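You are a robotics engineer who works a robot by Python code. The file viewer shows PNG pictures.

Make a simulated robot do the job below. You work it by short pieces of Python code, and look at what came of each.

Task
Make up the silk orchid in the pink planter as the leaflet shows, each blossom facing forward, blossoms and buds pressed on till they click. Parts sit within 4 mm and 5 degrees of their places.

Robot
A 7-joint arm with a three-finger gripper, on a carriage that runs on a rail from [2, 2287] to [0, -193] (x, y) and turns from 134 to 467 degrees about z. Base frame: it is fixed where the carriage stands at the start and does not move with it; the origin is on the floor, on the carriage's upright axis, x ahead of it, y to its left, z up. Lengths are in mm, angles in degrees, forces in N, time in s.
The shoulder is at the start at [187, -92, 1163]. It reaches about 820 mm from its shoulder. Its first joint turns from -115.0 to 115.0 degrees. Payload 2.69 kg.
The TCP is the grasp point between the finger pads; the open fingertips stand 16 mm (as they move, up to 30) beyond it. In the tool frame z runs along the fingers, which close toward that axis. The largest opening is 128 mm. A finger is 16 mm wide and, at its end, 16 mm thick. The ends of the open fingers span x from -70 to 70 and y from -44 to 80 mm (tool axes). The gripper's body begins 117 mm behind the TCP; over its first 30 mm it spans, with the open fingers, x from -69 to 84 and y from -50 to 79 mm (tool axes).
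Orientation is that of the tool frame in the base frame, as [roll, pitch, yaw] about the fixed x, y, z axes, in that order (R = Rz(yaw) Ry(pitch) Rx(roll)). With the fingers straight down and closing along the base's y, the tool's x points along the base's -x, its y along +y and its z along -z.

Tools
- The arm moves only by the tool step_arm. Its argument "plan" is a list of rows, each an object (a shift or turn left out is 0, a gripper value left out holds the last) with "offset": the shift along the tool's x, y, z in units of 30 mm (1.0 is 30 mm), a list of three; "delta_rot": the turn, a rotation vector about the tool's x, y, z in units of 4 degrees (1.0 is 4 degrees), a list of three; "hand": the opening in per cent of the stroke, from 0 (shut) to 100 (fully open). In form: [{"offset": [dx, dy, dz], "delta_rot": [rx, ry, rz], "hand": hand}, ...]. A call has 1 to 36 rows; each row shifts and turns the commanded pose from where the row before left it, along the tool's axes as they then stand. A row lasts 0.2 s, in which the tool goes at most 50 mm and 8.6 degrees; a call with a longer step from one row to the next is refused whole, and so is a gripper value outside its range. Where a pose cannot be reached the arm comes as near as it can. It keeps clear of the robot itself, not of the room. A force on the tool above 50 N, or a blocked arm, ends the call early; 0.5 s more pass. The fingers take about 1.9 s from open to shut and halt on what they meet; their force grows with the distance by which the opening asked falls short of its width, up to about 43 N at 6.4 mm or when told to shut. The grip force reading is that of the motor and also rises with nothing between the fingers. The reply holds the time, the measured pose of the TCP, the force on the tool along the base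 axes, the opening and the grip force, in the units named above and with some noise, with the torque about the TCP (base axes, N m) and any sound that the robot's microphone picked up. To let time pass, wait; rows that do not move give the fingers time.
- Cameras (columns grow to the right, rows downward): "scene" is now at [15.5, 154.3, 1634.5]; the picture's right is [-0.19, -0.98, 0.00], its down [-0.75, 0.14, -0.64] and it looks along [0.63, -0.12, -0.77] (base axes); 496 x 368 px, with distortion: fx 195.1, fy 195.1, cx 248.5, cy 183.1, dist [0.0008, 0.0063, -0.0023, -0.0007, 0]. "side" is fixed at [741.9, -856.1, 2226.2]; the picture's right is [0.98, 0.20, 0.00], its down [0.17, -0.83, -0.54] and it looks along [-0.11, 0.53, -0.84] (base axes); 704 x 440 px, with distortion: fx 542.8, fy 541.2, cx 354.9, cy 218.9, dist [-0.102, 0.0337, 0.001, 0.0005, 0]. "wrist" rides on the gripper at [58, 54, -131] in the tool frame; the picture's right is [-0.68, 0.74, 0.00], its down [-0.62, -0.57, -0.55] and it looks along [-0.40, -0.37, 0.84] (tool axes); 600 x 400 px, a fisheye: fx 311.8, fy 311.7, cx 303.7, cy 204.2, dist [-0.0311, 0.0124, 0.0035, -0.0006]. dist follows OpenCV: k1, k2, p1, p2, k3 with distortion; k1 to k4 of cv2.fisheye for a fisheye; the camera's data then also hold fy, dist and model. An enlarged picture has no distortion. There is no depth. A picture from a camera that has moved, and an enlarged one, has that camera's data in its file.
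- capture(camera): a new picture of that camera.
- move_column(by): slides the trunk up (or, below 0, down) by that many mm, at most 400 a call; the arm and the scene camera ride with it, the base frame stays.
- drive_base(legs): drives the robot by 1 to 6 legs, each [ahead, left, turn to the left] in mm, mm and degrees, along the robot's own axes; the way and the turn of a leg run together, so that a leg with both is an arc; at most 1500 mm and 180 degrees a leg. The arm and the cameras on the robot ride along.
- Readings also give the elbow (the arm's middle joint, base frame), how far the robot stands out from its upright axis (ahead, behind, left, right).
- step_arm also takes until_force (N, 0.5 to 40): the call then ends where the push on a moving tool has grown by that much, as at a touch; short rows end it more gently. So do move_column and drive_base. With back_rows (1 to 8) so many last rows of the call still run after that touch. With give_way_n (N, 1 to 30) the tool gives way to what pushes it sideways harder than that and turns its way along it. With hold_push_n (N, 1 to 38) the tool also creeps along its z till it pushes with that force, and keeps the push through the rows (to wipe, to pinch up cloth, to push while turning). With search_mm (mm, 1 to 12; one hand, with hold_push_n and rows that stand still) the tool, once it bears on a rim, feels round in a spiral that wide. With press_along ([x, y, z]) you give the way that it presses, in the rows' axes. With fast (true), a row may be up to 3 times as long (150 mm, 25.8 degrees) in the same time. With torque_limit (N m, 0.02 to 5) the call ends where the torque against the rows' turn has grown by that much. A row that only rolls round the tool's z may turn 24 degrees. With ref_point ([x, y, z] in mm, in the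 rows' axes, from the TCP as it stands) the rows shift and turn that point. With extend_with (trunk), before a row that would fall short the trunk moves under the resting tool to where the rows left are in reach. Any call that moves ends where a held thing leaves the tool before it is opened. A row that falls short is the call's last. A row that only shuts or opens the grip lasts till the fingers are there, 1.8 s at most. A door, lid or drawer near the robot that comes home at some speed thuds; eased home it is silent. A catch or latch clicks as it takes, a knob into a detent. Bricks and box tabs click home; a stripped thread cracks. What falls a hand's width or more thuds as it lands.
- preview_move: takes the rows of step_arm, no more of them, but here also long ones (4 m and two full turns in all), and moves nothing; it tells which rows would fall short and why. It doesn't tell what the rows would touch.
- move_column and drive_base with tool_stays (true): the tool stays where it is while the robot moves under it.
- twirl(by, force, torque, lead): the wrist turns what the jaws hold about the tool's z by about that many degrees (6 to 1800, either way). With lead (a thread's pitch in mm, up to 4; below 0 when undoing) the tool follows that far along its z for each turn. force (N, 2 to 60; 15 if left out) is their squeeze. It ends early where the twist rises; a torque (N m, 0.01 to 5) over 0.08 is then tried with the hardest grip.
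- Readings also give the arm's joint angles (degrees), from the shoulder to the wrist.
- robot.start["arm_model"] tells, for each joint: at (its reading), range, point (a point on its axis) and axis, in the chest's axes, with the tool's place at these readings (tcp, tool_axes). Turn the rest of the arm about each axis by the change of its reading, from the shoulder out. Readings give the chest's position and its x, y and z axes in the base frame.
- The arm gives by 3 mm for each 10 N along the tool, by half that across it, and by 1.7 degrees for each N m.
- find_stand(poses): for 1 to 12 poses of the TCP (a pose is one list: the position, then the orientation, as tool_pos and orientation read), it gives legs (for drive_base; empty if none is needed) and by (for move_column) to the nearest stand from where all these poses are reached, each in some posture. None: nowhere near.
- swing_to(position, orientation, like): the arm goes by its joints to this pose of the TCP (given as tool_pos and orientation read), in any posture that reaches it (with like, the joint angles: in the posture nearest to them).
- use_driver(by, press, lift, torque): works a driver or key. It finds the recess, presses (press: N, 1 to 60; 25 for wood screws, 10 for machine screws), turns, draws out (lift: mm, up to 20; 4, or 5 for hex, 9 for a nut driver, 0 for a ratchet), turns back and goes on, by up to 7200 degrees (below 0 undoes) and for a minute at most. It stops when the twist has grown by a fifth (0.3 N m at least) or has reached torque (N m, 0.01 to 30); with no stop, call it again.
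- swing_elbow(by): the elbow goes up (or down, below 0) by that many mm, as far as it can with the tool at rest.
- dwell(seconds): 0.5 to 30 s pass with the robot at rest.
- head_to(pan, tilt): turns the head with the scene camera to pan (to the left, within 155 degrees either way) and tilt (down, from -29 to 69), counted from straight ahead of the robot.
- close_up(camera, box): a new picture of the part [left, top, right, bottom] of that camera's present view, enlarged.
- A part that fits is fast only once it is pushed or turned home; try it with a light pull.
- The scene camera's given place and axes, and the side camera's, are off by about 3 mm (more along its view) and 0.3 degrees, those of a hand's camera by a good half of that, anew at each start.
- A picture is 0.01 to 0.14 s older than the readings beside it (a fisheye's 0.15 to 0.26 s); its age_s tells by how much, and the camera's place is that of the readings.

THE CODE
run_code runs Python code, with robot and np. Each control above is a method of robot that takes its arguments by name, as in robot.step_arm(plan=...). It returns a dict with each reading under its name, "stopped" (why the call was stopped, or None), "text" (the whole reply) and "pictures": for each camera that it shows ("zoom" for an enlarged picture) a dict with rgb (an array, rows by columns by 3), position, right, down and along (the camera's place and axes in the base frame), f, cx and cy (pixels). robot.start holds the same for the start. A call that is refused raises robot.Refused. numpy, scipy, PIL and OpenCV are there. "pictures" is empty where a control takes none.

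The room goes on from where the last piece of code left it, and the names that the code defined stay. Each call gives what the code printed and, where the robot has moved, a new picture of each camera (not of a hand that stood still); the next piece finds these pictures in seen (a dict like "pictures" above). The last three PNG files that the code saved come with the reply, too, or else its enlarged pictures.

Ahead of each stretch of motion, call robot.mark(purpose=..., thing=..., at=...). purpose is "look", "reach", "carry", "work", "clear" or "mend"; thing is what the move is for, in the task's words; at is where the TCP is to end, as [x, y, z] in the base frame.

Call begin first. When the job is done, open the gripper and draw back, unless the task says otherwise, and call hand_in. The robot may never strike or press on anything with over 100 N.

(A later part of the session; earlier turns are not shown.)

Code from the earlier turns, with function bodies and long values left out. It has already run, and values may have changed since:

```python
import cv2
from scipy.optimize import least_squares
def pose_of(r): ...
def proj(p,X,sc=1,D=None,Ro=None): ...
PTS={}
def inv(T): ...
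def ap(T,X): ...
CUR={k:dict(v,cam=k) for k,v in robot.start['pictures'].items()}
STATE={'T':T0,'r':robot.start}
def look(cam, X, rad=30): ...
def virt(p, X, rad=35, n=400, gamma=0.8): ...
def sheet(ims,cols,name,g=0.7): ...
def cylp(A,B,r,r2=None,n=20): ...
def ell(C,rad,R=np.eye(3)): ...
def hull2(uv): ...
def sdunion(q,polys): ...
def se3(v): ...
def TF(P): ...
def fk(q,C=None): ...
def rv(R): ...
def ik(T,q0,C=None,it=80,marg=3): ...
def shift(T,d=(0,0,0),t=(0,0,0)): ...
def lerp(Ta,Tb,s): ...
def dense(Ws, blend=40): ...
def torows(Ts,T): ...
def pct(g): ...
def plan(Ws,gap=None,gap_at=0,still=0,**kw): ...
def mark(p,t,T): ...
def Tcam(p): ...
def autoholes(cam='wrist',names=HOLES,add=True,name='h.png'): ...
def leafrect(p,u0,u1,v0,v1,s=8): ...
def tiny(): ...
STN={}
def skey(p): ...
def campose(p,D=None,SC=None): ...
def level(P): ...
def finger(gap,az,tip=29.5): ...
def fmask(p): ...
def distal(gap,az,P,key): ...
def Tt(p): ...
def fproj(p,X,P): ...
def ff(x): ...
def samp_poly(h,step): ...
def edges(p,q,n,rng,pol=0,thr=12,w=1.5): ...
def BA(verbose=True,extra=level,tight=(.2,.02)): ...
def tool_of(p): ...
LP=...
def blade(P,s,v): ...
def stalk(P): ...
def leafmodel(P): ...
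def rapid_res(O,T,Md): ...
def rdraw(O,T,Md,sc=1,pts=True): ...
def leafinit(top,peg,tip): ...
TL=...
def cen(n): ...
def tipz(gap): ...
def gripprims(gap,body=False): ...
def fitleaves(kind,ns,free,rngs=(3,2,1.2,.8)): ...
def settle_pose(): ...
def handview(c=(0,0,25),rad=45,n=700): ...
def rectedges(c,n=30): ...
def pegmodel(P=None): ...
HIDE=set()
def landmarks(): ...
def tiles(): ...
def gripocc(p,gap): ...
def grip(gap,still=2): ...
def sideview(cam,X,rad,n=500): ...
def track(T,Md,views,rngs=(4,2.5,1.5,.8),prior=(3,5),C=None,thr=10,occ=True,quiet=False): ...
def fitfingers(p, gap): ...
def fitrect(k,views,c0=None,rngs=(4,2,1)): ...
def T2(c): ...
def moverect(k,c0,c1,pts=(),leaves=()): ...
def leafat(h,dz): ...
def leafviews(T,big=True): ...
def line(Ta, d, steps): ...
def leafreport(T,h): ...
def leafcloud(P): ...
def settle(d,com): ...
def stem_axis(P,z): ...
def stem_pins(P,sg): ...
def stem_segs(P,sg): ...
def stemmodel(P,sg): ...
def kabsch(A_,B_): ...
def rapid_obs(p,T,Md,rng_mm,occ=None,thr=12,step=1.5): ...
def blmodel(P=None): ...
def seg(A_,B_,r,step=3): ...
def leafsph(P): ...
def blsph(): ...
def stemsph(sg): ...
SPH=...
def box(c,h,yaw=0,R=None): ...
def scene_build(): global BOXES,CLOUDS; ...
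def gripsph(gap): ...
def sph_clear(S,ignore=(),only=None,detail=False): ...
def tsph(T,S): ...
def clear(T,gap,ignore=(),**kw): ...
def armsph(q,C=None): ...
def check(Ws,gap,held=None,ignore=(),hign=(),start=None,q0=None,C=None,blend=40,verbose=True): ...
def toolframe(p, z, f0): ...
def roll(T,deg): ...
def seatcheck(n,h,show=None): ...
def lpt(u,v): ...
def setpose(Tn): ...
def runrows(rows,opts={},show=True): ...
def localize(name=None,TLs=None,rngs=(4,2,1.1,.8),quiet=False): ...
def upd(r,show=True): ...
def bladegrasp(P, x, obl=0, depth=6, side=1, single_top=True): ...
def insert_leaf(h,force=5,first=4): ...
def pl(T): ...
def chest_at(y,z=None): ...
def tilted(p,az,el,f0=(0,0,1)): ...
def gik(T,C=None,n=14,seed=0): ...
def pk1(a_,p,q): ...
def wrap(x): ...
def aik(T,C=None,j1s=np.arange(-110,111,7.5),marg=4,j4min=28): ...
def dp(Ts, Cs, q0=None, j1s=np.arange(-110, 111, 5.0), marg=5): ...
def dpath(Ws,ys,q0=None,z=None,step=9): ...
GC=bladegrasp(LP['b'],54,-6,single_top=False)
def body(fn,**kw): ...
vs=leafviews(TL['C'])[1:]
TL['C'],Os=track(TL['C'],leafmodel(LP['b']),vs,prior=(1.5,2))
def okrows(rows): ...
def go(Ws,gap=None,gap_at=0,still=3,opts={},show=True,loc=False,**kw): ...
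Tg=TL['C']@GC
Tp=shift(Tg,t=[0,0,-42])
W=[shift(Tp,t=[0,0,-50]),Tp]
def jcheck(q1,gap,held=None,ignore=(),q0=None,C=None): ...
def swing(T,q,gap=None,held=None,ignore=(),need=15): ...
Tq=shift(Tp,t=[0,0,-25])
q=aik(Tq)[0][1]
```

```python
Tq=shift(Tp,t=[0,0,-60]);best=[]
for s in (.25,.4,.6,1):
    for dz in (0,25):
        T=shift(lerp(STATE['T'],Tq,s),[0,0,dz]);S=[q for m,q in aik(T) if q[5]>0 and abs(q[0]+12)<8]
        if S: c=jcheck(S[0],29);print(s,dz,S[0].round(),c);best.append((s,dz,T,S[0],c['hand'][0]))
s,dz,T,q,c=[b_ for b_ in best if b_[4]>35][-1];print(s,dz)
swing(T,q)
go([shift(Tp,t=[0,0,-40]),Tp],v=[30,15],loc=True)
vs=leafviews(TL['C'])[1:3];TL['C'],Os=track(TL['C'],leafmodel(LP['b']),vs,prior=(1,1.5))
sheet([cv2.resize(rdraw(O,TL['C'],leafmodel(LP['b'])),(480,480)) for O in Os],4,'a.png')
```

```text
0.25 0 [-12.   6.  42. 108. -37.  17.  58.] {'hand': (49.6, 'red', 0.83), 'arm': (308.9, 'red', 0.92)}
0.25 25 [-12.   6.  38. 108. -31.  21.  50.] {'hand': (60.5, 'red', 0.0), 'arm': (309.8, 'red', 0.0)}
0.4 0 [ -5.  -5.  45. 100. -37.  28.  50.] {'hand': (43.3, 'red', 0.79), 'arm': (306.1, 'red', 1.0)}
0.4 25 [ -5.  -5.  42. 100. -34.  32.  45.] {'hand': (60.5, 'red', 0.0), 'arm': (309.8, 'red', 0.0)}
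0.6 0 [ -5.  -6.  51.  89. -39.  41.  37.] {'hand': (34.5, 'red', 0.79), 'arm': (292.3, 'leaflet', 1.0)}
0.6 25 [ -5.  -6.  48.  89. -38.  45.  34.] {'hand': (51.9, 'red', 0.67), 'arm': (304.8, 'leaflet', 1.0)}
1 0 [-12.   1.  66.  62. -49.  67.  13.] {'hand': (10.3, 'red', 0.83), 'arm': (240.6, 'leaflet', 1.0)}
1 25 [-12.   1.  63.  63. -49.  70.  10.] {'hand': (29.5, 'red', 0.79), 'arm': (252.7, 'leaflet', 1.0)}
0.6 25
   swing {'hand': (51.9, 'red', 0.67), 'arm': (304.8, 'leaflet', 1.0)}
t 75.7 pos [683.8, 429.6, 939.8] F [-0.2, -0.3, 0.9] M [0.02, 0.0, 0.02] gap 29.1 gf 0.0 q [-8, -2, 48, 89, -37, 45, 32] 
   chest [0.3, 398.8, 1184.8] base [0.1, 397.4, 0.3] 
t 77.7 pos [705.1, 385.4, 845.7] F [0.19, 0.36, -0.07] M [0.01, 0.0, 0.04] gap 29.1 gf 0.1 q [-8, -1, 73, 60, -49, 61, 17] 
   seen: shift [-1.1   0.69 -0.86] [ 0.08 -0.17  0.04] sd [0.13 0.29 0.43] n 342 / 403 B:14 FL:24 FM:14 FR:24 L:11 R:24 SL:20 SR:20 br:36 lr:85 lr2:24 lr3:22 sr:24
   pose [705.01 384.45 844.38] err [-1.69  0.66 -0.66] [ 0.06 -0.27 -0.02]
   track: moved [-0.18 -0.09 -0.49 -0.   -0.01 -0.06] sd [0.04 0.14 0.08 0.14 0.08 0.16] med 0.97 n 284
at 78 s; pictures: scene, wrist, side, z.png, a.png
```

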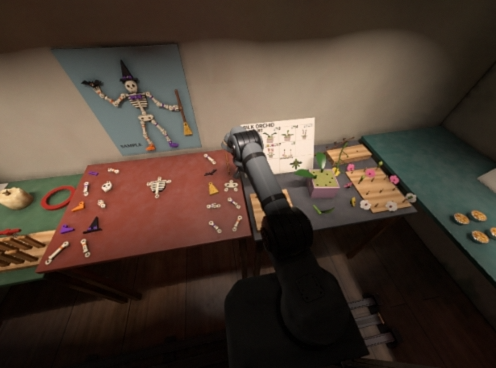

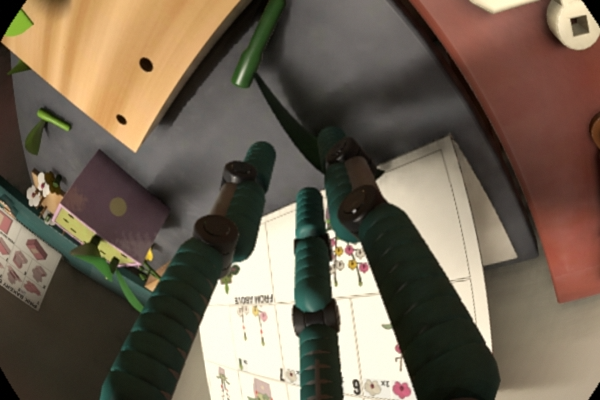

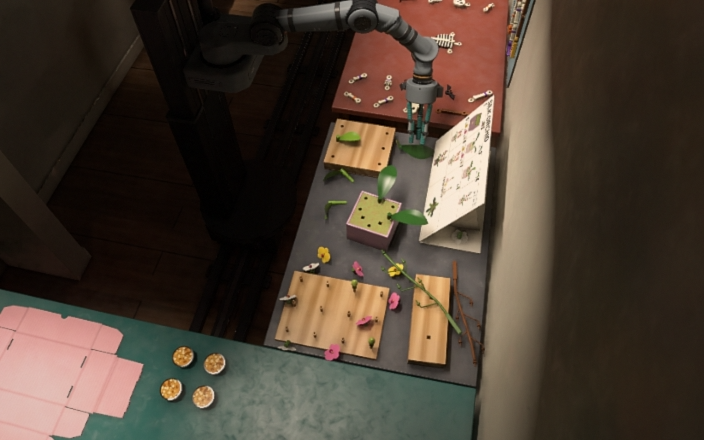

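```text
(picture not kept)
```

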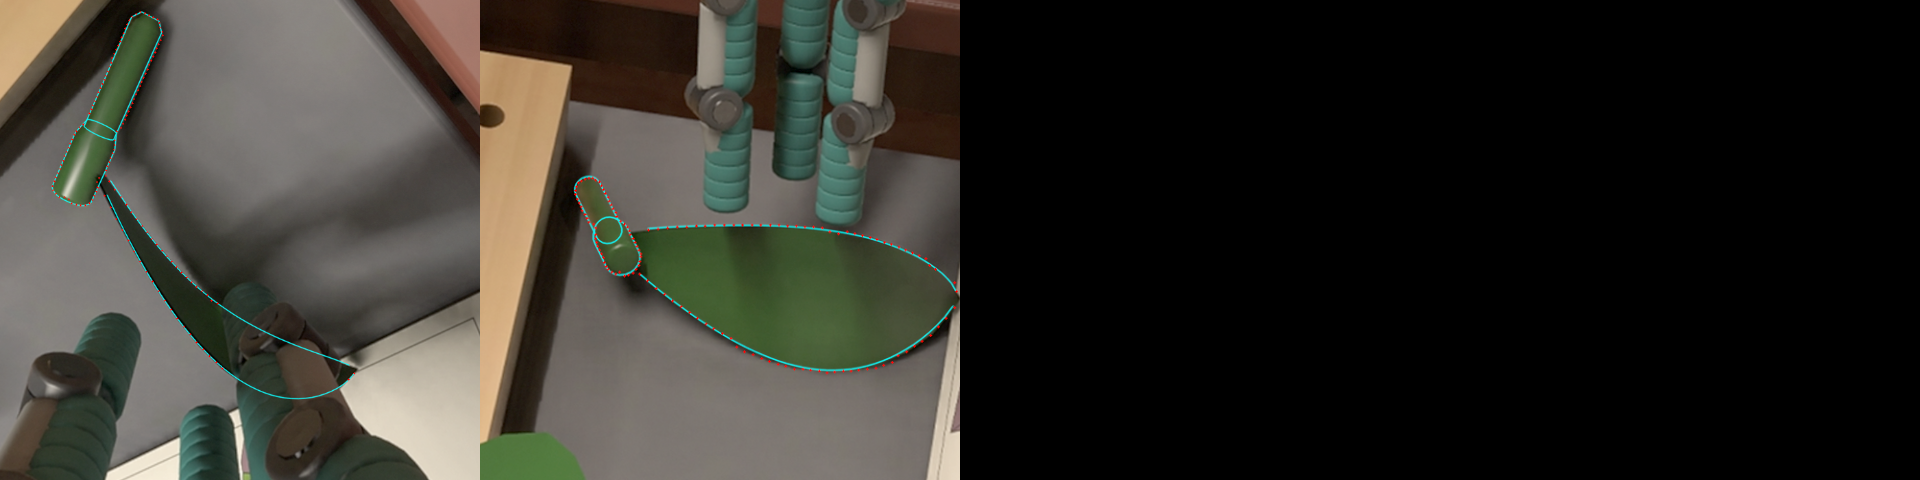

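```python
Tg=TL['C']@GC
runrows(plan([Tg],v=14)+[{'hand':pct(4)}]+[{'offset':[0,0,0]}]*2)
vs=leafviews(TL['C'])[1:3];TCn,Os=track(TL['C'],leafmodel(LP['b']),vs,rngs=(6,4,2.5,1.5,.8),prior=(4,6));INH=inv(STATE['T'])@TCn
sheet([cv2.resize(rdraw(O,TCn,leafmodel(LP['b'])),(500,500)) for O in Os],3,'a.png')
Th=leafat('R',12)@inv(INH);print(clear(leafat('R',-36)@inv(INH),28,('C',),detail=True),ap(Th,[0,0,-280]))
for y in(100,0,-100):
    S=aik(Th,chest_at(y));print(y,[(round(m),q.round().tolist()) for sg in(1,-1) for m,q in [s_ for s_ in S if s_[1][5]*sg>0][:1]])
```

```text
t 80.4 pos [712.3, 367.0, 807.3] F [0.1, 0.17, 0.38] M [-0.03, -0.03, -0.03] gap 13.6 gf 32.5 q [-7, -1, 81, 52, -49, 61, 15] 
   track: moved [-1.21 -0.4   1.11 -0.04  0.4   0.25] sd [0.05 0.16 0.07 0.23 0.1  0.18] med 1.18 n 263
{} [ 495.47 -246.89  930.38]
100 [(35, [55.0, -22.0, 94.0, 63.0, 19.0, 129.0, 87.0]), (35, [55.0, -22.0, 94.0, 63.0, -69.0, -129.0, -1.0])]
0 [(49, [32.0, -4.0, 88.0, 87.0, 28.0, 115.0, 78.0]), (49, [32.0, -4.0, 88.0, 87.0, -75.0, -115.0, -25.0])]
-100 [(52, [-5.0, 35.0, 87.0, 93.0, 28.0, 112.0, 75.0]), (52, [-5.0, 35.0, 87.0, 93.0, -79.0, -112.0, -32.0])]
at 80 s; pictures: scene, wrist, side, z.png, a.png
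```

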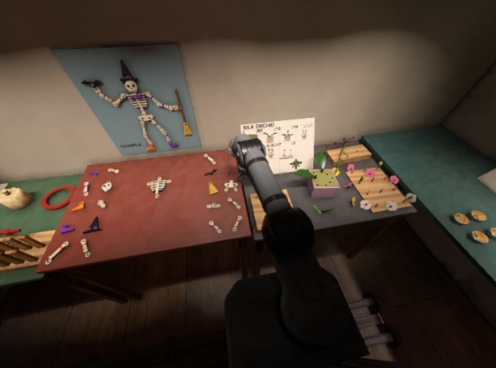

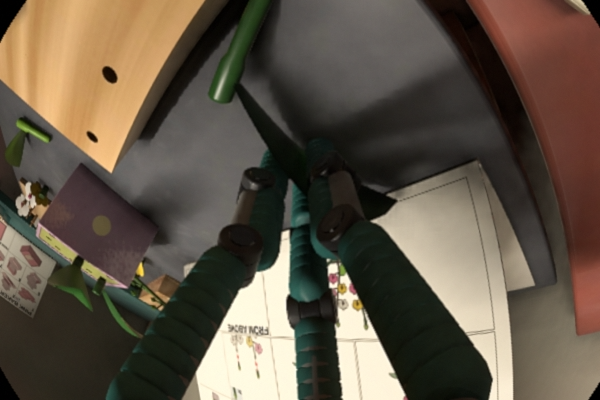

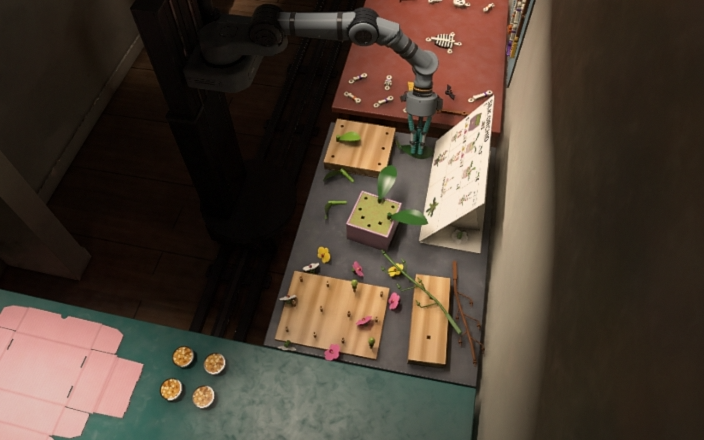

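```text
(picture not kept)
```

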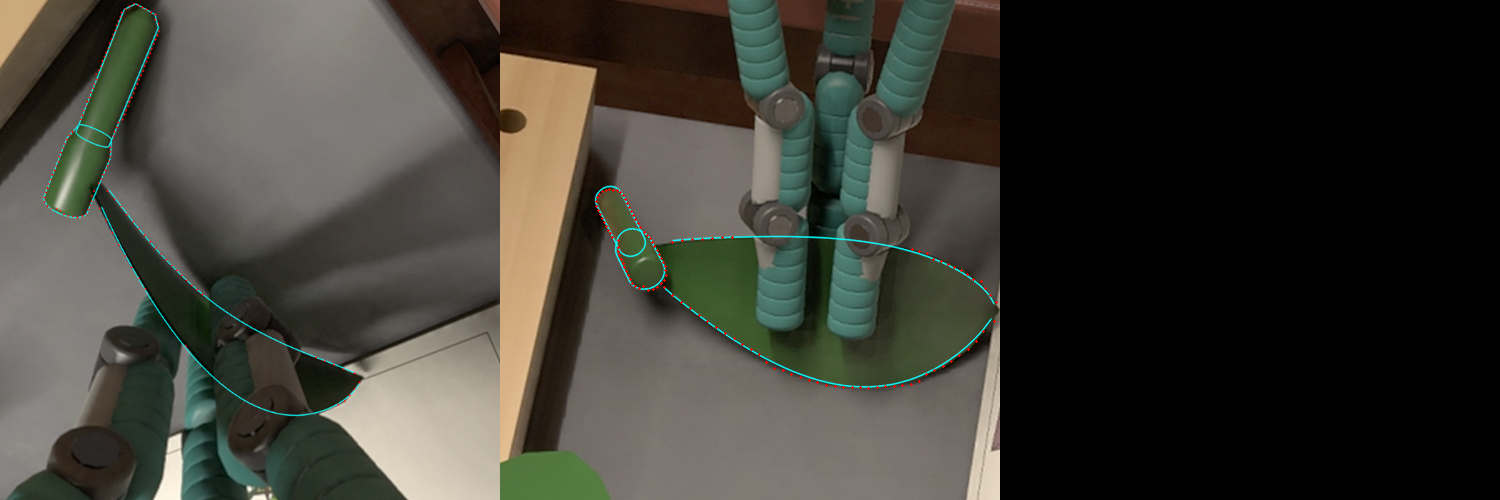

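```python
def jway(Tb,qb,Ta=None,qa=None,lift=0,n=4):
    Ta=STATE['T'] if Ta is None else Ta;qa=np.array(STATE['r']['joint angles'] if qa is None else qa,float);W=[]
    for s in np.arange(1,n)/n:
        T=fk(qa+(np.array(qb)-qa)*s)[0];T[:3,3]=Ta[:3,3]*(1-s)+Tb[:3,3]*s+np.array([0,0,lift*np.sin(np.pi*s)]);W.append(T)
    return W+[Tb]
HS=tsph(INH,SPH['b']);mark('carry','big leaf',leafat('R',-35)@inv(INH))
T1=shift(STATE['T'],[-8,0,60]);T2_=shift(STATE['T'],[-150,25,190]);check([T1,T2_,shift(T2_,[0,-400,0])],14,held=HS,ignore=('C',))
go([T1,T2_],v=[20,40],still=0)
body(robot.drive_base,legs=[[0,-400,0]])
Tq=shift(Th,[0,0,18]);q=[q for m,q in aik(Tq) if q[5]>0][0];W=jway(Tq,q,lift=25)+[Th]
check(W,14,held=HS,ignore=('C',),blend=100);print(okrows(plan(W,v=30,w=6.5,blend=100)))
```

```text
leg 0 {'hand': (10.4, 'table', 0.0), 'held': (-1.9, 'table', 0.0)}
  leg 1 {'held': (34.2, 'lr', 1.04)}
  leg 2 {}
  ik err 0.1 q [ 27.   6.  40.  93. -45.  41. -15.]
t 82.9 pos [563.0, 391.6, 998.1] F [-0.3, -0.2, -1.0] M [-0.01, 0.0, -0.04] gap 13.1 gf 31.3 q [-7, -9, 30, 113, -50, 54, 30] 
   pose [560.42 391.32 996.97] err [ 0.82 -0.02  0.19] [-0.15  0.02  0.  ]
t 85.4 pos [559.9, -7.0, 997.1] F [-0.1, 0.9, -0.1] M [-0.05, 0.0, 0.01] gap 13.1 gf 31.5 q [-7, -9, 30, 113, -50, 54, 30] 
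   chest [-0.9, 4.0, 1183.6] base [2.3, 1.9, -0.1] 
  leg 0 {}
  leg 1 {}
  leg 2 {}
  leg 3 {'held': (31.2, 'planter', 3.91)}
  leg 4 {'held': (8.6, 'planter', 5.0)}
  ik err 16.7 q [  8.  31.  89.  81.  15. 121.  79.]
(False, 'would fall short: row 15, 16, 17, 18, 19, 20, 21, 22, 23, 24, 25, 26, 27, 28, 29, 30, 31, 32, 33, 34 (row 15: joint 6 at its end (1 is at the shoulder); short by 1.0 mm and 5.0 degrees; another posture of the arm reaches the last pose; with extend_with the robot looks for a place from which the rows are in reach)')
at 85 s; pictures: scene, wrist, side, z.png
```

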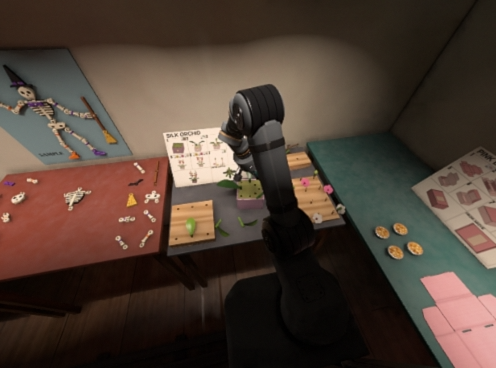

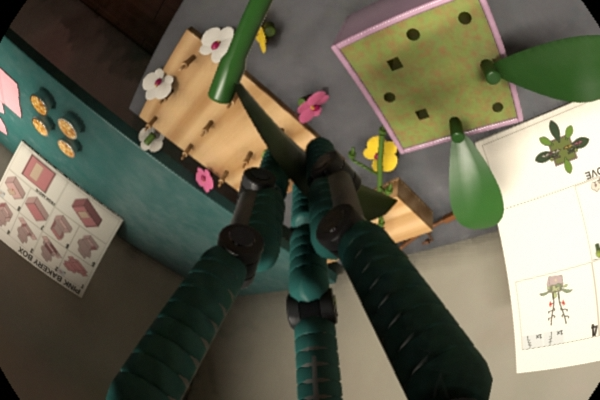

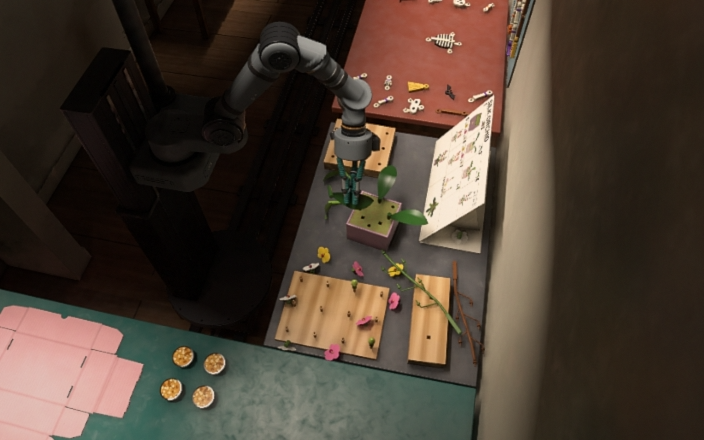

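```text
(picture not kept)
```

```python
HIDE.update(['L','FM']);localize()
def seatcheck(n,h,show=None,cams=('wrist','side','scene')):
    big=n.isupper();T=leafat(h,-35.6);vs=[v for v in leafviews(T,big)[1:] if v['cam'] in cams];Md=leafmodel(LP['b' if big else 's'])
    T,Os=track(T,Md,vs,prior=(.12,2),C=[0,0,-42],quiet=True,rngs=(5,3,1.5,.8));leafreport(T,h);TL[n]=T
    return [cv2.resize(rdraw(O,T,Md),(450,450)) for O in Os]
sheet(seatcheck('A','L',cams=('wrist','side'))+seatcheck('B','FM',cams=('wrist','side')),4,'a.png');scene_build()
def jway(Tb,qb,Ta=None,qa=None,lift=0,n=5,C=None):
    Ta=STATE['T'] if Ta is None else Ta;qa=np.array(STATE['r']['joint angles'] if qa is None else qa,float);W=[];ea=Ta[:3,3]-fk(qa,C)[0][:3,3];eb=Tb[:3,3]-fk(qb,C)[0][:3,3]
    for s in np.arange(1,n)/n:
        T=fk(qa+(np.array(qb)-qa)*s,C)[0];T[:3,3]+=ea*(1-s)+eb*s+np.array([0,0,lift*np.sin(np.pi*s)]);W.append(T)
    return W+[Tb]
for dz in(18,40):
  Tq=shift(Th,[0,0,dz])
  for q in [q for m,q in aik(Tq) if q[5]>0 and q[0] in(2.5,17.5,32.5)]:
    print(dz,q.round(),jcheck(q,14,HS,('C',)),[T[:3,3].round().tolist() for T in jway(Tq,q)])
```

```text
seen: shift [-0.84 -4.31  0.05] [ 0.4  -0.09  0.04] sd [0.13 0.14 0.22] n 272 / 276 B:24 FL:24 FR:24 R:24 SL:20 SR:20 br:81 sr:55
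L top-hole [ 1.26  0.2  23.84] tip depth 35.743020187613524 rot err [ 0.33  1.19 -0.19]
FM top-hole [ 0.42  1.26 23.71] tip depth 35.86846432517177 rot err [-1.34  0.36  0.87]
18 [ 32.  -4.  84.  90.  28. 116.  78.] {'hand': (55.1, 'planter', 0.83), 'arm': (102.7, 'peg11', 1.0), 'held': (26.6, 'planter', 1.0)} [[469.0, -41.0, 949.0], [400.0, -17.0, 930.0], [386.0, 32.0, 934.0], [434.0, 61.0, 950.0], [518.0, 32.0, 959.0]]
18 [ 18.  18.  85.  89.  20. 118.  78.] {'hand': (55.8, 'planter', 0.83), 'arm': (102.7, 'peg11', 1.0), 'held': (26.6, 'planter', 1.0)} [[470.0, -44.0, 951.0], [402.0, -21.0, 931.0], [388.0, 28.0, 933.0], [435.0, 58.0, 948.0], [518.0, 32.0, 959.0]]
18 [  2.  38.  86.  82.  12. 123.  79.] {'hand': (56.3, 'planter', 0.83), 'arm': (102.7, 'peg11', 1.0), 'held': (26.6, 'planter', 1.0)} [[475.0, -47.0, 953.0], [409.0, -25.0, 932.0], [395.0, 24.0, 932.0], [439.0, 56.0, 945.0], [518.0, 32.0, 959.0]]
40 [ 32.  -4.  80.  94.  28. 116.  78.] {'hand': (69.7, 'planter', 0.88), 'arm': (124.0, 'peg11', 1.0), 'held': (48.6, 'planter', 1.0)} [[466.0, -42.0, 952.0], [395.0, -16.0, 937.0], [382.0, 33.0, 947.0], [431.0, 62.0, 967.0], [518.0, 32.0, 981.0]]
40 [ 18.  18.  80.  93.  20. 118.  78.] {'hand': (70.2, 'planter', 0.88), 'arm': (124.0, 'peg11', 1.0), 'held': (48.6, 'planter', 1.0)} [[468.0, -45.0, 954.0], [398.0, -21.0, 938.0], [383.0, 29.0, 946.0], [432.0, 60.0, 965.0], [518.0, 32.0, 981.0]]
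40 [  2.  38.  81.  87.  12. 123.  79.] {'hand': (70.5, 'planter', 0.88), 'arm': (124.0, 'peg11', 1.0), 'held': (48.6, 'planter', 0.96)} [[472.0, -47.0, 956.0], [404.0, -24.0, 940.0], [390.0, 26.0, 945.0], [436.0, 58.0, 963.0], [518.0, 32.0, 981.0]]
at 85 s; pictures: a.png
```

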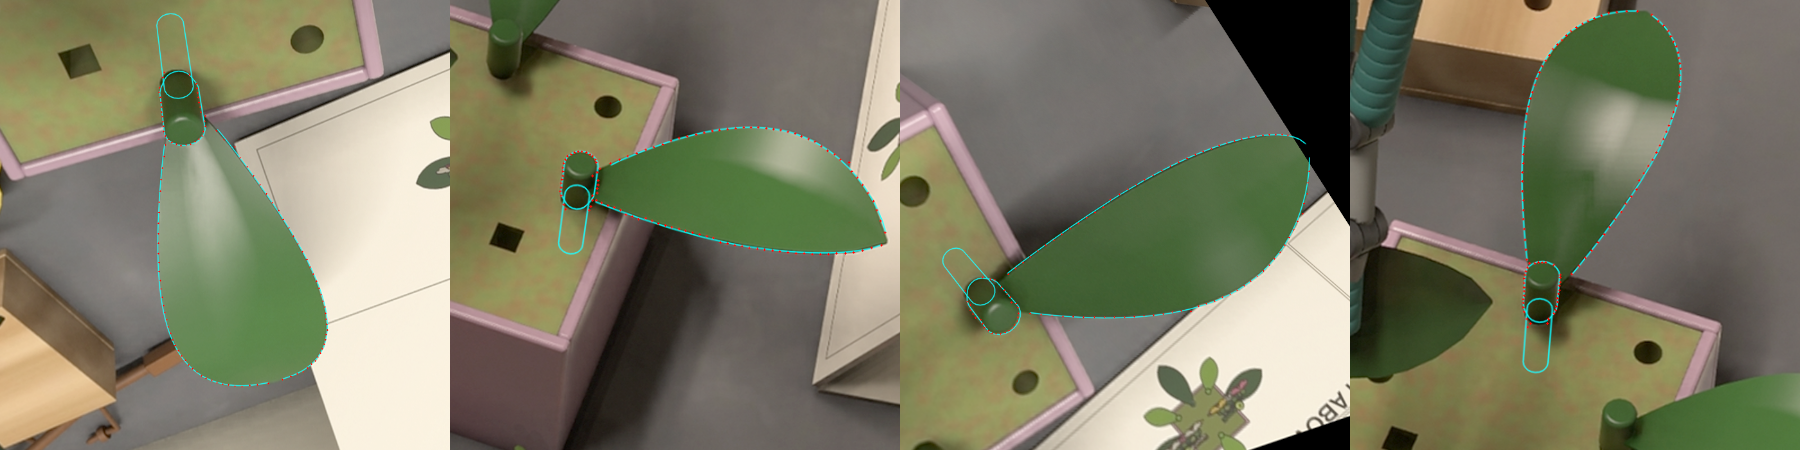

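```python
def reported(): return lerp(tool_of(CUR['wrist']),pose_of(STATE['r']),.35)
BOFF={'d':STATE['T'][:3,3]-reported()[:3,3],'w':.4};SOFF={'x':np.zeros(6)};print(BOFF)
_campose0=campose
def campose(p,D=None,SC=None):
    R,o=_campose0(p,D,SC)
    if 'off' in p: x=p['off'];return cv2.Rodrigues(np.radians(x[3:]))[0]@R,o+x[:3]
    return R,o
_look0=look
def look(cam,X,rad=30):
    q=_look0(cam,X,rad)
    if q is not None and cam=='scene': q['off']=SOFF['x'].copy()
    return q
_virt0=virt
def virt(p,X,rad=35,n=400):
    q=_virt0(p,X,rad,n)
    if 'off' in p: q['off']=p['off']
    return q
def locscene(rngs=(7,3,1.5)):
    # find the head camera against the racks and holes
    ps=[p for p in(look('scene',c,r) for c,r in(([515,337,801],170),([620,37,850],120),([560,-273,773],190),([830,-243,801],160))) if p];L=landmarks()
    X=np.concatenate([l[1] for l in L]);N=np.concatenate([l[2] for l in L]);pol=np.concatenate([[l[3]]*len(l[1]) for l in L]);x0=SOFF['x'].copy();x=x0.copy();Tn=STATE['T'];F,P,A=fk(STATE['r']['joint angles'])
    for rg in rngs:
        ob_=[]
        for p in ps:
            p['off']=x;q=proj(p,X);Hh,W=p['rgb'].shape[:2];oc=[hull2(proj(p,g)) for g in [ap(Tn,g) for g in gripprims(STATE['r']['finger_gap'],True)]+[cylp(P[2],P[3],60),ell(P[3],[80]*3),cylp(P[3],P[5],55)] if ((g-campose(p)[1])@campose(p)[0][:,2]).min()>20]
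            i=np.where((q[:,0]>5)&(q[:,0]<W-5)&(q[:,1]>5)&(q[:,1]<Hh-5)&(sdunion(q,oc)>4))[0]
            if len(i)==0: continue
            q=q[i];t=proj(p,X[i]+np.cross(N[i],[0,0,1])*.5)-q;n=np.stack([t[:,1],-t[:,0]],1);n/=np.linalg.norm(n,axis=1,keepdims=True);n*=np.sign(((proj(p,X[i]+N[i]*.5)-q)*n).sum(1))[:,None];mm=np.median(np.linalg.norm(X[i]-p['position'],axis=1))/p['f']
            for pl_ in(1,-1):
                j=np.where(pol[i]==pl_)[0]
                if len(j): r,ok=edges(p,q[j],n[j],max(2,rg/mm),pl_,20);ob_.append((p,i[j[ok]],r[ok],n[j[ok]],mm))
        def f(x):
            out=[]
            for p,i,q,n,mm in ob_: p['off']=x;out.append(((proj(p,X[i])-q)*n).sum(1)*mm/.4)
            return np.concatenate(out+[(x-x0)/[2,4,1,.08,.08,.15]*2])
        s=least_squares(f,x,loss='soft_l1' if rg>3 else 'cauchy',f_scale=2,x_scale='jac');x=s.x
    SOFF['x']=x;print('   head camera offset',x,'med',round(float(np.median(np.abs(s.fun))),2),len(s.fun))
SOFF['x'][:3]=BOFF['d']*[0,1,0];locscene()
def runrows(rows,opts={},show=True):
    tiny();P=STATE['T'].copy();stopped=False
    while rows:
        n=len(rows) if len(rows)<=36 else min(36,(len(rows)+1)//2)
        r=upd(robot.step_arm(plan=rows[:n],**opts),show)
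        for w in rows[:n]: P=P@se3(np.r_[np.array(w.get('offset',[0,0,0]))*30,np.array(w.get('delta_rot',[0,0,0]))*4])
        rows=rows[n:]
        if r['stopped'] or any(k.startswith('out of reach') for k in r): print('STOPPED',(r['stopped'] or 'reach')[:70]);stopped=True;break
    settle_pose();Tm=shift(reported(),BOFF['d']);d=np.linalg.norm(P[:3,3]-Tm[:3,3])
    if stopped or d>3.5 or any(k in opts for k in('hold_push_n','give_way_n')):
        setpose(Tm)
        if not stopped and d>3.5: print('   off the aim by',Tm[:3,3]-P[:3,3])
    else: setpose(lerp(Tm,P,.7))
    return r
def body(fn,**kw):
    tiny();r=upd(fn(**kw));settle_pose();setpose(shift(reported(),BOFF['d']))
    if 'legs' in kw: BOFF['w']=1.
    print('   chest',r['chest position'],'base',r['robot x, y, heading'],r['stopped'] or '');return r
_localize0=localize
def localize(**kw):
    if BOFF['w']==1.: _localize0(rngs=(8,4,2),quiet=True,TLs=kw.setdefault('TLs',tiles()))
    Tn=_localize0(**kw);BOFF['d']=BOFF['d']*(1-BOFF['w'])+BOFF['w']*(Tn[:3,3]-reported()[:3,3]);BOFF['w']=.35;return Tn
def rep(T): return shift(T,-BOFF['d'])
def swing(T,q,held=None,ignore=(),need=15):
    c=jcheck(np.array(q),STATE['r']['finger_gap'],held,ignore);print('   swing',c)
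    if min(v[0] for v in c.values())<need: tiny();raise RuntimeError('swing too close')
    return body(robot.swing_to,position=pl(rep(T))[:3],orientation=pl(rep(T))[3:],like=[float(v) for v in q])
Tq=shift(Th,[0,0,25]);q=[q for m,q in aik(Tq) if q[5]>0 and q[0]==17.5][0];swing(Tq,q,HS,('C',))
go([Th],v=12,loc=True)
vs=leafviews(STATE['T']@INH);TCn,Os=track(STATE['T']@INH,leafmodel(LP['b']),vs,prior=(1.5,3));INH=inv(STATE['T'])@TCn
print(ap(TCn,[0,0,-59.6])-PTS['R']);leafreport(TCn,'R')
sheet([cv2.resize(rdraw(O,TCn,leafmodel(LP['b'])),(480,480)) for O in Os],4,'a.png')
```

```text
{'d': array([-0.84, -4.31,  0.05]), 'w': 0.4}
   head camera offset [ 0.27  0.08  0.66 -0.04  0.04  0.04] med 0.44 523
   swing {'hand': (60.4, 'planter', 0.88), 'arm': (109.4, 'peg11', 1.0), 'held': (33.6, 'planter', 1.0)}
Traceback (most recent call last):
  File "code73", line 67, in <module>
    Tq=shift(Th,[0,0,25]);q=[q for m,q in aik(Tq) if q[5]>0 and q[0]==17.5][0];swing(Tq,q,HS,('C',))
                                                                               ~~~~~^^^^^^^^^^^^^^^^
  File "code73", line 66, in swing
    return body(robot.swing_to,position=pl(rep(T))[:3],orientation=pl(rep(T))[3:],like=[float(v) for v in q])
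  File "code73", line 55, in body
    tiny();r=upd(fn(**kw));settle_pose();setpose(shift(reported(),BOFF['d']))
                 ~~^^^^^^
Refused: it found no way there; nothing moved
at 85 s; pictures: scene, wrist, side, z.png
```

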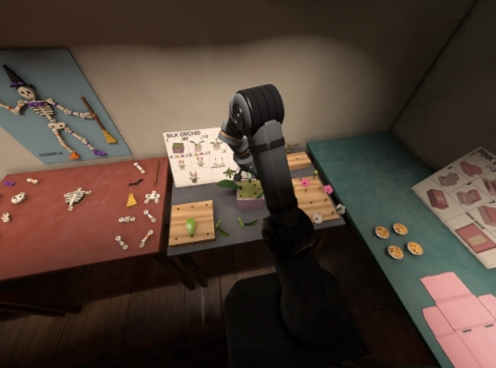

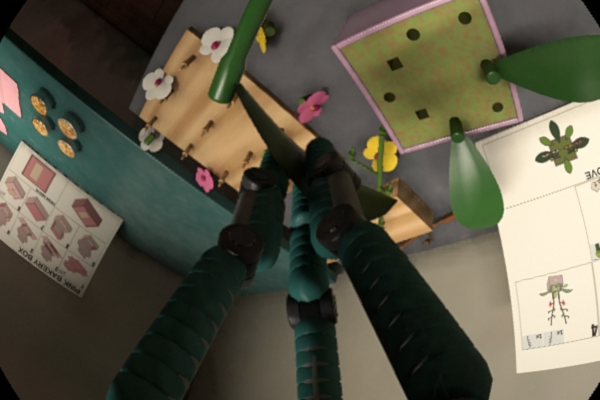

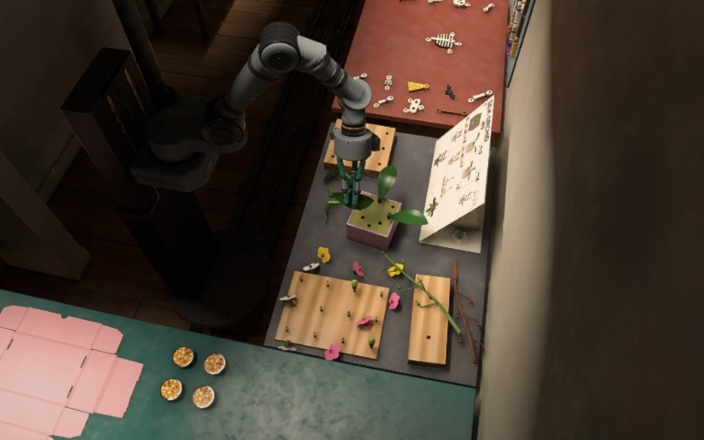

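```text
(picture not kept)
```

```python
BOFF.update(d=np.zeros(3),w=0.);SOFF['x']=SOFF['x']
def body(fn,**kw):
    tiny();r=upd(fn(**kw));settle_pose();setpose(reported());print('   chest',r['chest position'],'base',r['robot x, y, heading'],r['stopped'] or '');return r
localize=_localize0
settle_pose();setpose(reported())
def findway(Tb,tail,gap,held=None,ignore=(),head=(),need=12,branch=None,lifts=(0,30,70),**kw):
    # the shortest previewed path to Tb: straight, or along the joints' own way
    Ta=head[-1] if head else STATE['T'];q0=np.array(STATE['r']['joint angles']);qa=q0
    for T in head: qa=ik(T,qa)[0]
    cands=[[Tb]]+[[shift(lerp(Ta,Tb,.5),[0,0,l]),Tb] for l in lifts if l]
    S=aik(Tb);qs=[]
    for sg in ((1,-1) if branch is None else (branch,)):
        Sq=sorted([(np.abs(q-qa)@[1.2,1,1,1,1,1,.8]-min(m,30)*2,i) for i,(m,q) in enumerate(S) if q[5]*sg>0])
        if Sq: qs.append((Sq[0][0],S[Sq[0][1]][1]))
    for _,q in sorted(qs,key=lambda r:r[0]):
        for k in (.35,.7,1):
            for l in lifts:
                W=jway(Tb,q,Ta,qa);n=len(W)
                for i,T in enumerate(W[:-1]): s=(i+1)/n;T[:3,3]=k*T[:3,3]+(1-k)*lerp(Ta,Tb,s)[:3,3]+[0,0,l*np.sin(np.pi*s)]
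                cands.append(W)
    why=[]
    for W in cands:
        D,par=dense([Ta]+W,100);c=min([clear(T,gap,ignore)[:2] for T in D[2:-2:4]]+([sph_clear(tsph(T,held),ignore)[:2] for T in D[2:-2:4]] if held is not None else []),default=(99,''))
        if c[0]<need: why.append(c[1]);continue
        Wall=list(head)+W+list(tail);bl=[12]*len(head)+[100]*(len(W)-1)+[12]*len(tail)
        vv=[kw.get('vh',16)]*len(head)+[kw.get('v',32)]*len(W)+[kw.get('vt',14)]*len(tail);args=dict(v=vv,w=kw.get('w',6.5),blend=bl or 10)
        ok,t=okrows(plan(Wall,**args))
        if ok: print('   way',len(why),'clear',round(c[0]),c[1],[T[:3,3].round().tolist() for T in W]);return Wall,args
        why.append(t[18:70])
    tiny();print(why);raise RuntimeError('no way')
W,args=findway(shift(Th,[0,0,22]),[Th],14,HS,('C',))
go(W,loc=True,**args)
vs=leafviews(STATE['T']@INH);TCn,Os=track(STATE['T']@INH,leafmodel(LP['b']),vs,prior=(1.5,3));INH=inv(STATE['T'])@TCn
print(ap(TCn,[0,0,-59.6])-PTS['R']);leafreport(TCn,'R')
sheet([cv2.resize(rdraw(O,TCn,leafmodel(LP['b'])),(480,480)) for O in Os],4,'a.png')
```

```text
way 1 clear 31 planter [[539.0, 12.0, 1010.0], [518.0, 32.0, 963.0]]
t 94.2 pos [519.3, 30.5, 941.0] F [0.04, -0.24, -0.4] M [0.0, 0.0, 0.02] gap 13.5 gf 30.8 q [-17, 63, 95, 61, -76, -138, 4] 
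   seen: shift [-0.81  0.08  1.3 ] [-0.02  0.02  0.02] sd [0.93 0.83 0.99] n 74 / 74 lr:50 lr4:24
   pose [517.73  31.57 942.27] err [-0.57 -0.41  1.37] [-0.1   0.09 -0.02]
   track: moved [-0.34 -1.98  0.2   0.33 -0.13  0.6 ] sd [0.06 0.14 0.06 0.25 0.08 0.17] med 1.12 n 419
[-0.2   1.01 13.46]
R top-hole [ 0.09  1.43 73.06] tip depth -13.463555340199377 rot err [-0.4   0.28  0.58]
at 94 s; pictures: scene, wrist, side, z.png, a.png
```

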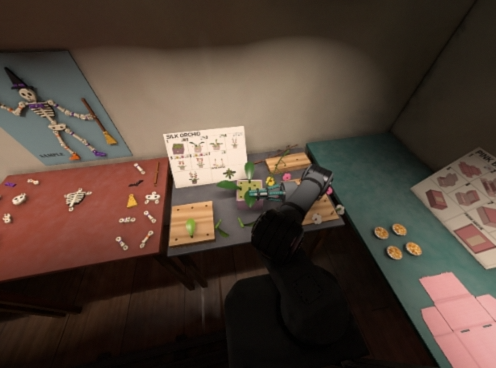

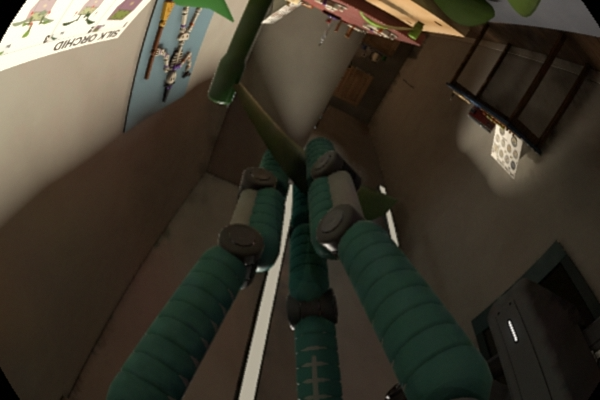

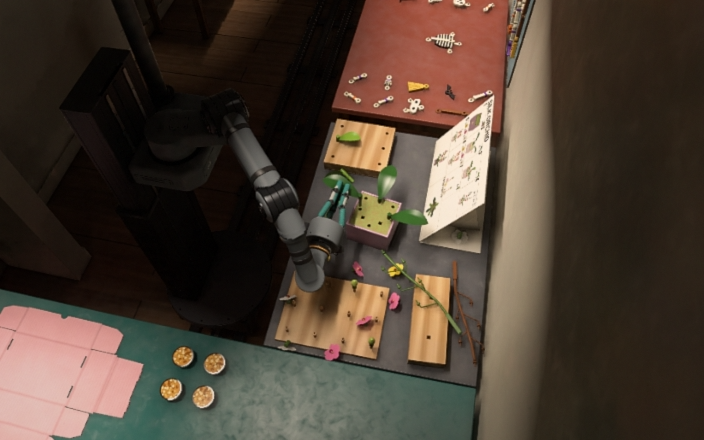

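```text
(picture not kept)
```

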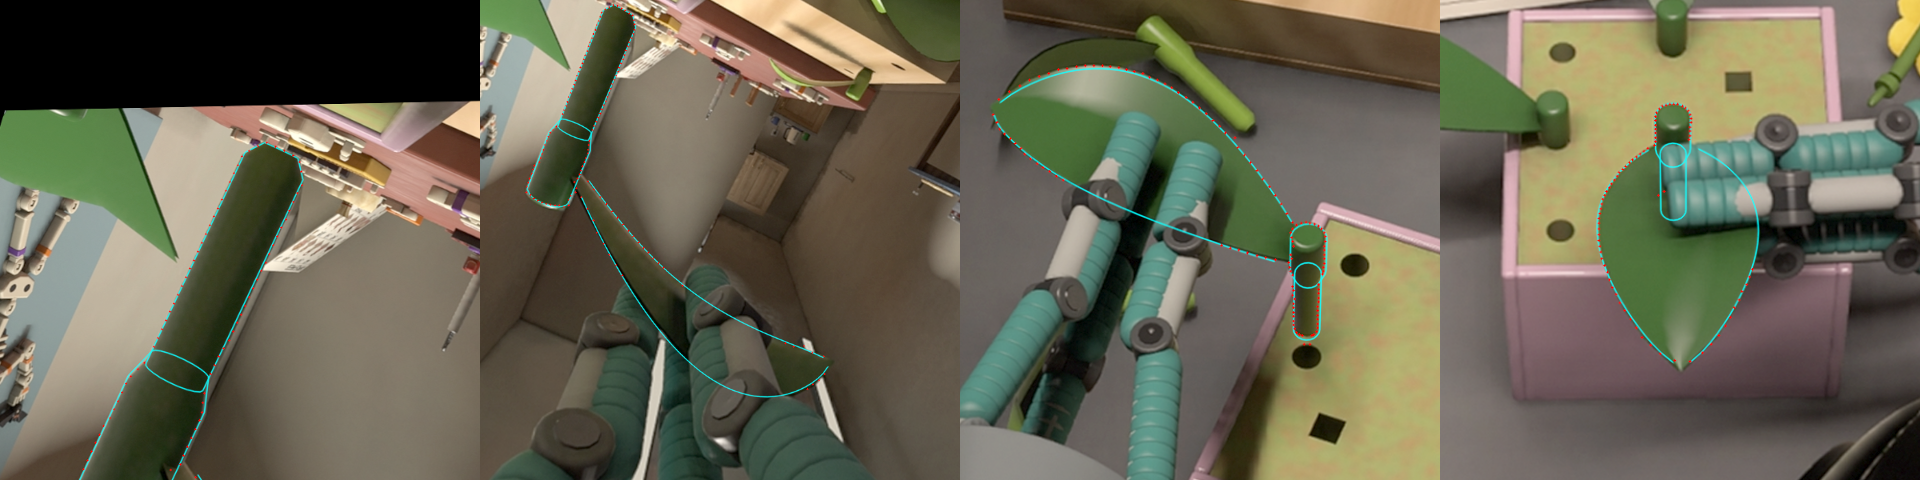

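```python
def held_pose(INH_,Md,vs,sd=1.,rngs=(2.5,1.3,.8),prior=(1,2),C=(0,0,0),thr=10,quiet=False):
    # the part in the hand (wrist pictures) and the hand in the room (standing cameras), together
    Tn=STATE['T'].copy();key=skey(CUR['wrist']);s0=np.array(STN[key]);x=np.zeros(12);Cc=se3([*C,0,0,0]);Pv=se3([0,0,25,0,0,0])
    gi=lambda x:INH_@Cc@se3(x[:6])@inv(Cc);gt=lambda x:Tn@Pv@se3(x[6:])@inv(Pv)
    To=lambda x,p:(Tn if p['cam']=='wrist' else gt(x))@gi(x)
    ocs=[gripocc(p,p['gap'])+p.get('occ',[]) for p in vs]
    for rg in rngs:
        Os=[rapid_obs(p,To(x,p),Md,rg+(0.6 if p['cam']!='wrist' else 0),oc,thr=thr) for p,oc in zip(vs,ocs)]
        s=least_squares(lambda x:np.concatenate([rapid_res(O,To(x,O['p']),Md) for O in Os]+[x/np.r_[np.repeat(prior,3),[sd]*3,[.2*min(1,sd*2)]*3]*2]),x,loss='cauchy',f_scale=max(1.5,rg*1.5),x_scale='jac',max_nfev=15);x=s.x
    sdv=np.sqrt(np.diag(np.linalg.inv(s.jac.T@s.jac)))*2
    if not quiet: print('   held: in hand',x[:6],'hand',x[6:],'sd',sdv[:9],'med',round(float(np.median(np.abs(s.fun))),2),len(s.fun))
    ims=[rdraw(O,To(x,O['p']),Md) for O in Os];setpose(gt(x));return gi(x),ims
INH,ims=held_pose(INH,leafmodel(LP['b']),vs);print(ap(STATE['T']@INH,[0,0,-59.6])-PTS['R'])
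insert_leaf('R')
vs=leafviews(STATE['T']@INH)[1:];INH,ims=held_pose(INH,leafmodel(LP['b']),vs);leafreport(STATE['T']@INH,'R')
sheet([cv2.resize(i,(480,480)) for i in ims],3,'a.png')
```

```text
held: in hand [ 0.07  0.67 -0.02  0.39  0.01  0.2 ] hand [-0.82 -0.32  0.7   1.9   0.02 -0.19] sd [0.09 0.33 0.07 0.34 0.11 0.22 0.2  0.27 0.3 ] med 0.72 423
[-0.73  2.41 14.04]
t 99.2 pos [518.0, 29.0, 891.1] F [-0.1, 0.2, 1.1] M [0.03, -0.04, 0.01] gap 13.5 gf 30.7 q [-10, 54, 105, 50, -76, -136, 2] 
STOPPED stopped in row 22: the force on the tool changed by as much as was ask
depth 38.13338980735364
   held: in hand [ 0.48  0.12  1.62 -2.29  0.96 -0.8 ] hand [-1.63 -0.52  0.89 -0.02  0.01  0.07] sd [0.24 0.64 0.31 0.31 0.18 0.22 0.32 0.32 0.59] med 0.62 229
R top-hole [-1.06 -0.82 24.11] tip depth 35.47511043440784 rot err [ 0.46 -1.35  0.3 ]
at 99 s; pictures: scene, wrist, side, z.png, a.png
```

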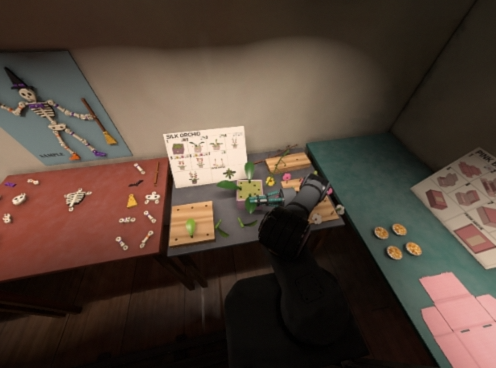

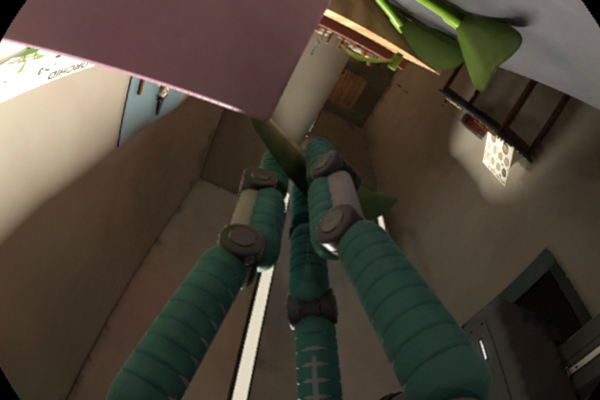

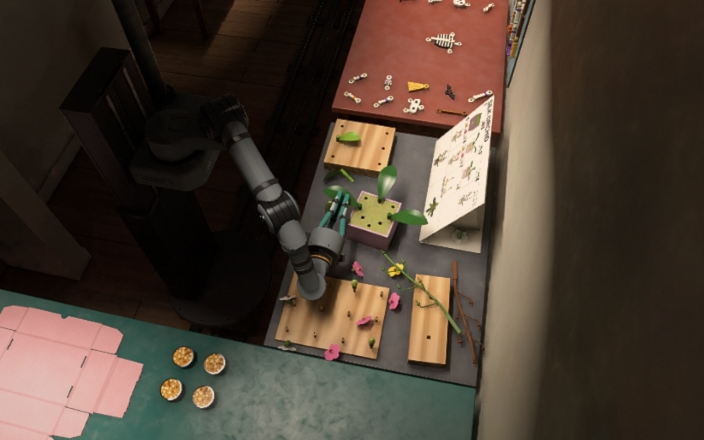

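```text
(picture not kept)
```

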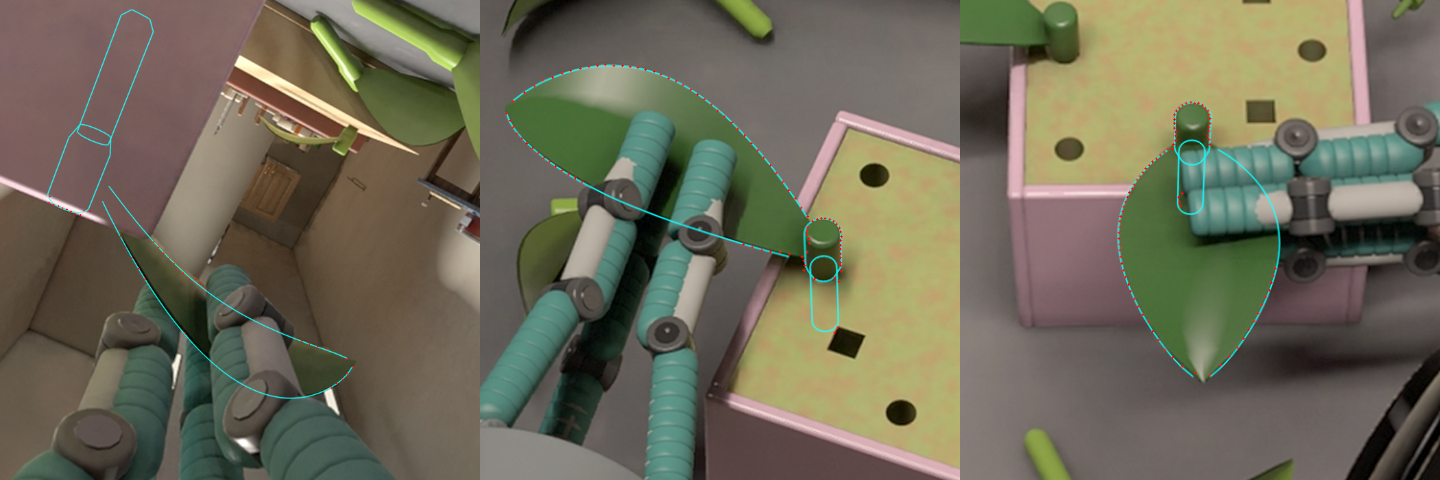

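```python
TL['C']=STATE['T']@INH;HIDE.add('R')
def rob(r,c): return np.sign(r)*c*np.sqrt(np.log1p((r/c)**2))
def held_pose(INH_,Md,vs,sd=1.,rngs=(2.5,1.3,.8),prior=(1,2),C=(0,0,0),thr=10,quiet=False):
    Tn=STATE['T'].copy();x=np.zeros(12);Cc=se3([*C,0,0,0]);Pv=se3([0,0,25,0,0,0])
    gi=lambda x:INH_@Cc@se3(x[:6])@inv(Cc);gt=lambda x:Tn@Pv@se3(x[6:])@inv(Pv)
    To=lambda x,p:(Tn if p['cam']=='wrist' else gt(x))@gi(x)
    ocs=[gripocc(p,p['gap'])+p.get('occ',[]) for p in vs]
    for rg in rngs:
        Os=[rapid_obs(p,To(x,p),Md,rg+(0.6 if p['cam']!='wrist' else 0),oc,thr=thr) for p,oc in zip(vs,ocs)]
        s=least_squares(lambda x:np.concatenate([rob(rapid_res(O,To(x,O['p']),Md),max(1.5,rg*1.5)) for O in Os]+[x/np.r_[np.repeat(prior,3),[sd]*3,[.2*min(1,sd*2)]*3]*2.5]),x,x_scale='jac',max_nfev=20);x=s.x
    sdv=np.sqrt(np.diag(np.linalg.inv(s.jac.T@s.jac)))*2.5
    if not quiet: print('   held: in hand',x[:6],'hand',x[6:],'sd',sdv[:9],'med',round(float(np.median(np.abs(s.fun))),2),len(s.fun))
    ims=[rdraw(O,To(x,O['p']),Md) for O in Os];setpose(gt(x));return gi(x),ims
def track(T,Md,views,rngs=(4,2.5,1.5,.8),prior=(3,5),C=None,thr=10,occ=True,quiet=False):
    Cc=np.eye(4)
    if C is not None: Cc[:3,3]=C
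    T_=T;x=np.zeros(6);g=lambda x:T_@Cc@se3(x)@inv(Cc);ocs=[gripocc(p,p['gap'])+p.get('occ',[]) if (occ and 'gap' in p) else p.get('occ') for p in views]
    for rg in rngs:
        Os=[rapid_obs(p,g(x),Md,rg+(0.6 if p['cam']!='wrist' else 0),oc,thr=thr) for p,oc in zip(views,ocs)]
        s=least_squares(lambda x:np.concatenate([rob(rapid_res(O,g(x),Md),max(1.5,rg*1.5)) for O in Os]+[x/np.repeat(prior,3)*2]),x,x_scale='jac',max_nfev=20);x=s.x
    sd=np.sqrt(np.diag(np.linalg.inv(s.jac.T@s.jac)))*2
    if not quiet: print('   track: moved',x,'sd',sd,'med',round(float(np.median(np.abs(s.fun))),2),'n',len(s.fun))
    return g(x),Os
scene_build();res=[]
for n in 'bc':
  for h in('FR','B','FL'):
    for x in(38,46,54):
      for obl in(15,30,40,50,60):
        for top in(True,False):
          for dep in (4,):
            G=bladegrasp(LP['s'],x,obl,depth=dep,single_top=top);Tg=TL[n]@G;Tf=leafat(h,-36)@G
            c1=min(clear(shift(Tg,t=[0,0,-d]),30,(n,))[:2] for d in(0,35));c0=clear(Tg,30,only=(n,))[0];c2=min(clear(shift(Tf,t=[0,0,-d]),26,(n,))[:2] for d in(0,35))
            if c1[0]<1 or c2[0]<3 or c0<0: continue
            r1=[y for y in(-190,-100,0,100,200,350) if aik(Tg,chest_at(y),np.arange(-110,111,15.),8)];r2=[y for y in(-190,-100,0,100,200,350) if aik(Tf,chest_at(y),np.arange(-110,111,15.),8)]
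            if r1 and r2: print(n,h,x,obl,top,'pick',round(c1[0]),c1[1],round(c0,1),r1,'place',round(c2[0]),c2[1],r2)
tiny()
```

```text
b FR 46 40 False pick 3 table 4.6 [-190, -100, 0, 100, 200, 350] place 10 C [-190, -100, 0, 100, 200, 350]
b FR 54 30 False pick 5 table 4.9 [-190, -100, 0, 100, 200, 350] place 7 C [-190, -100, 0, 100, 200, 350]
b FR 54 40 False pick 2 table 4.6 [-190, -100, 0, 100, 200, 350] place 17 C [-190, -100, 0, 100, 200, 350]
c FR 46 40 False pick 5 C 4.6 [-190, -100, 0, 100, 200, 350] place 10 C [-190, -100, 0, 100, 200, 350]
c FR 46 50 False pick 4 table 4.3 [-190, -100, 0, 100, 200, 350] place 16 C [-190, -100, 0, 100, 200, 350]
c FR 46 60 False pick 1 table 4.2 [-190, -100, 0, 100, 200, 350] place 16 planter [-190, -100, 0, 100, 200, 350]
c FR 54 40 False pick 3 C 4.6 [-190, -100, 0, 100, 200, 350] place 17 C [-190, -100, 0, 100, 200, 350]
c FR 54 50 False pick 8 table 4.4 [-190, -100, 0, 100, 200, 350] place 21 planter [-190, -100, 0, 100, 200, 350]
c FR 54 60 True pick 4 table 1.2 [-190, -100, 0, 100, 200] place 21 planter [-190, -100, 0, 100, 200, 350]
c FR 54 60 False pick 4 table 4.2 [-190, -100, 0, 100, 200] place 21 planter [-190, -100, 0, 100, 200, 350]
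at 99 s; pictures: z.png
```

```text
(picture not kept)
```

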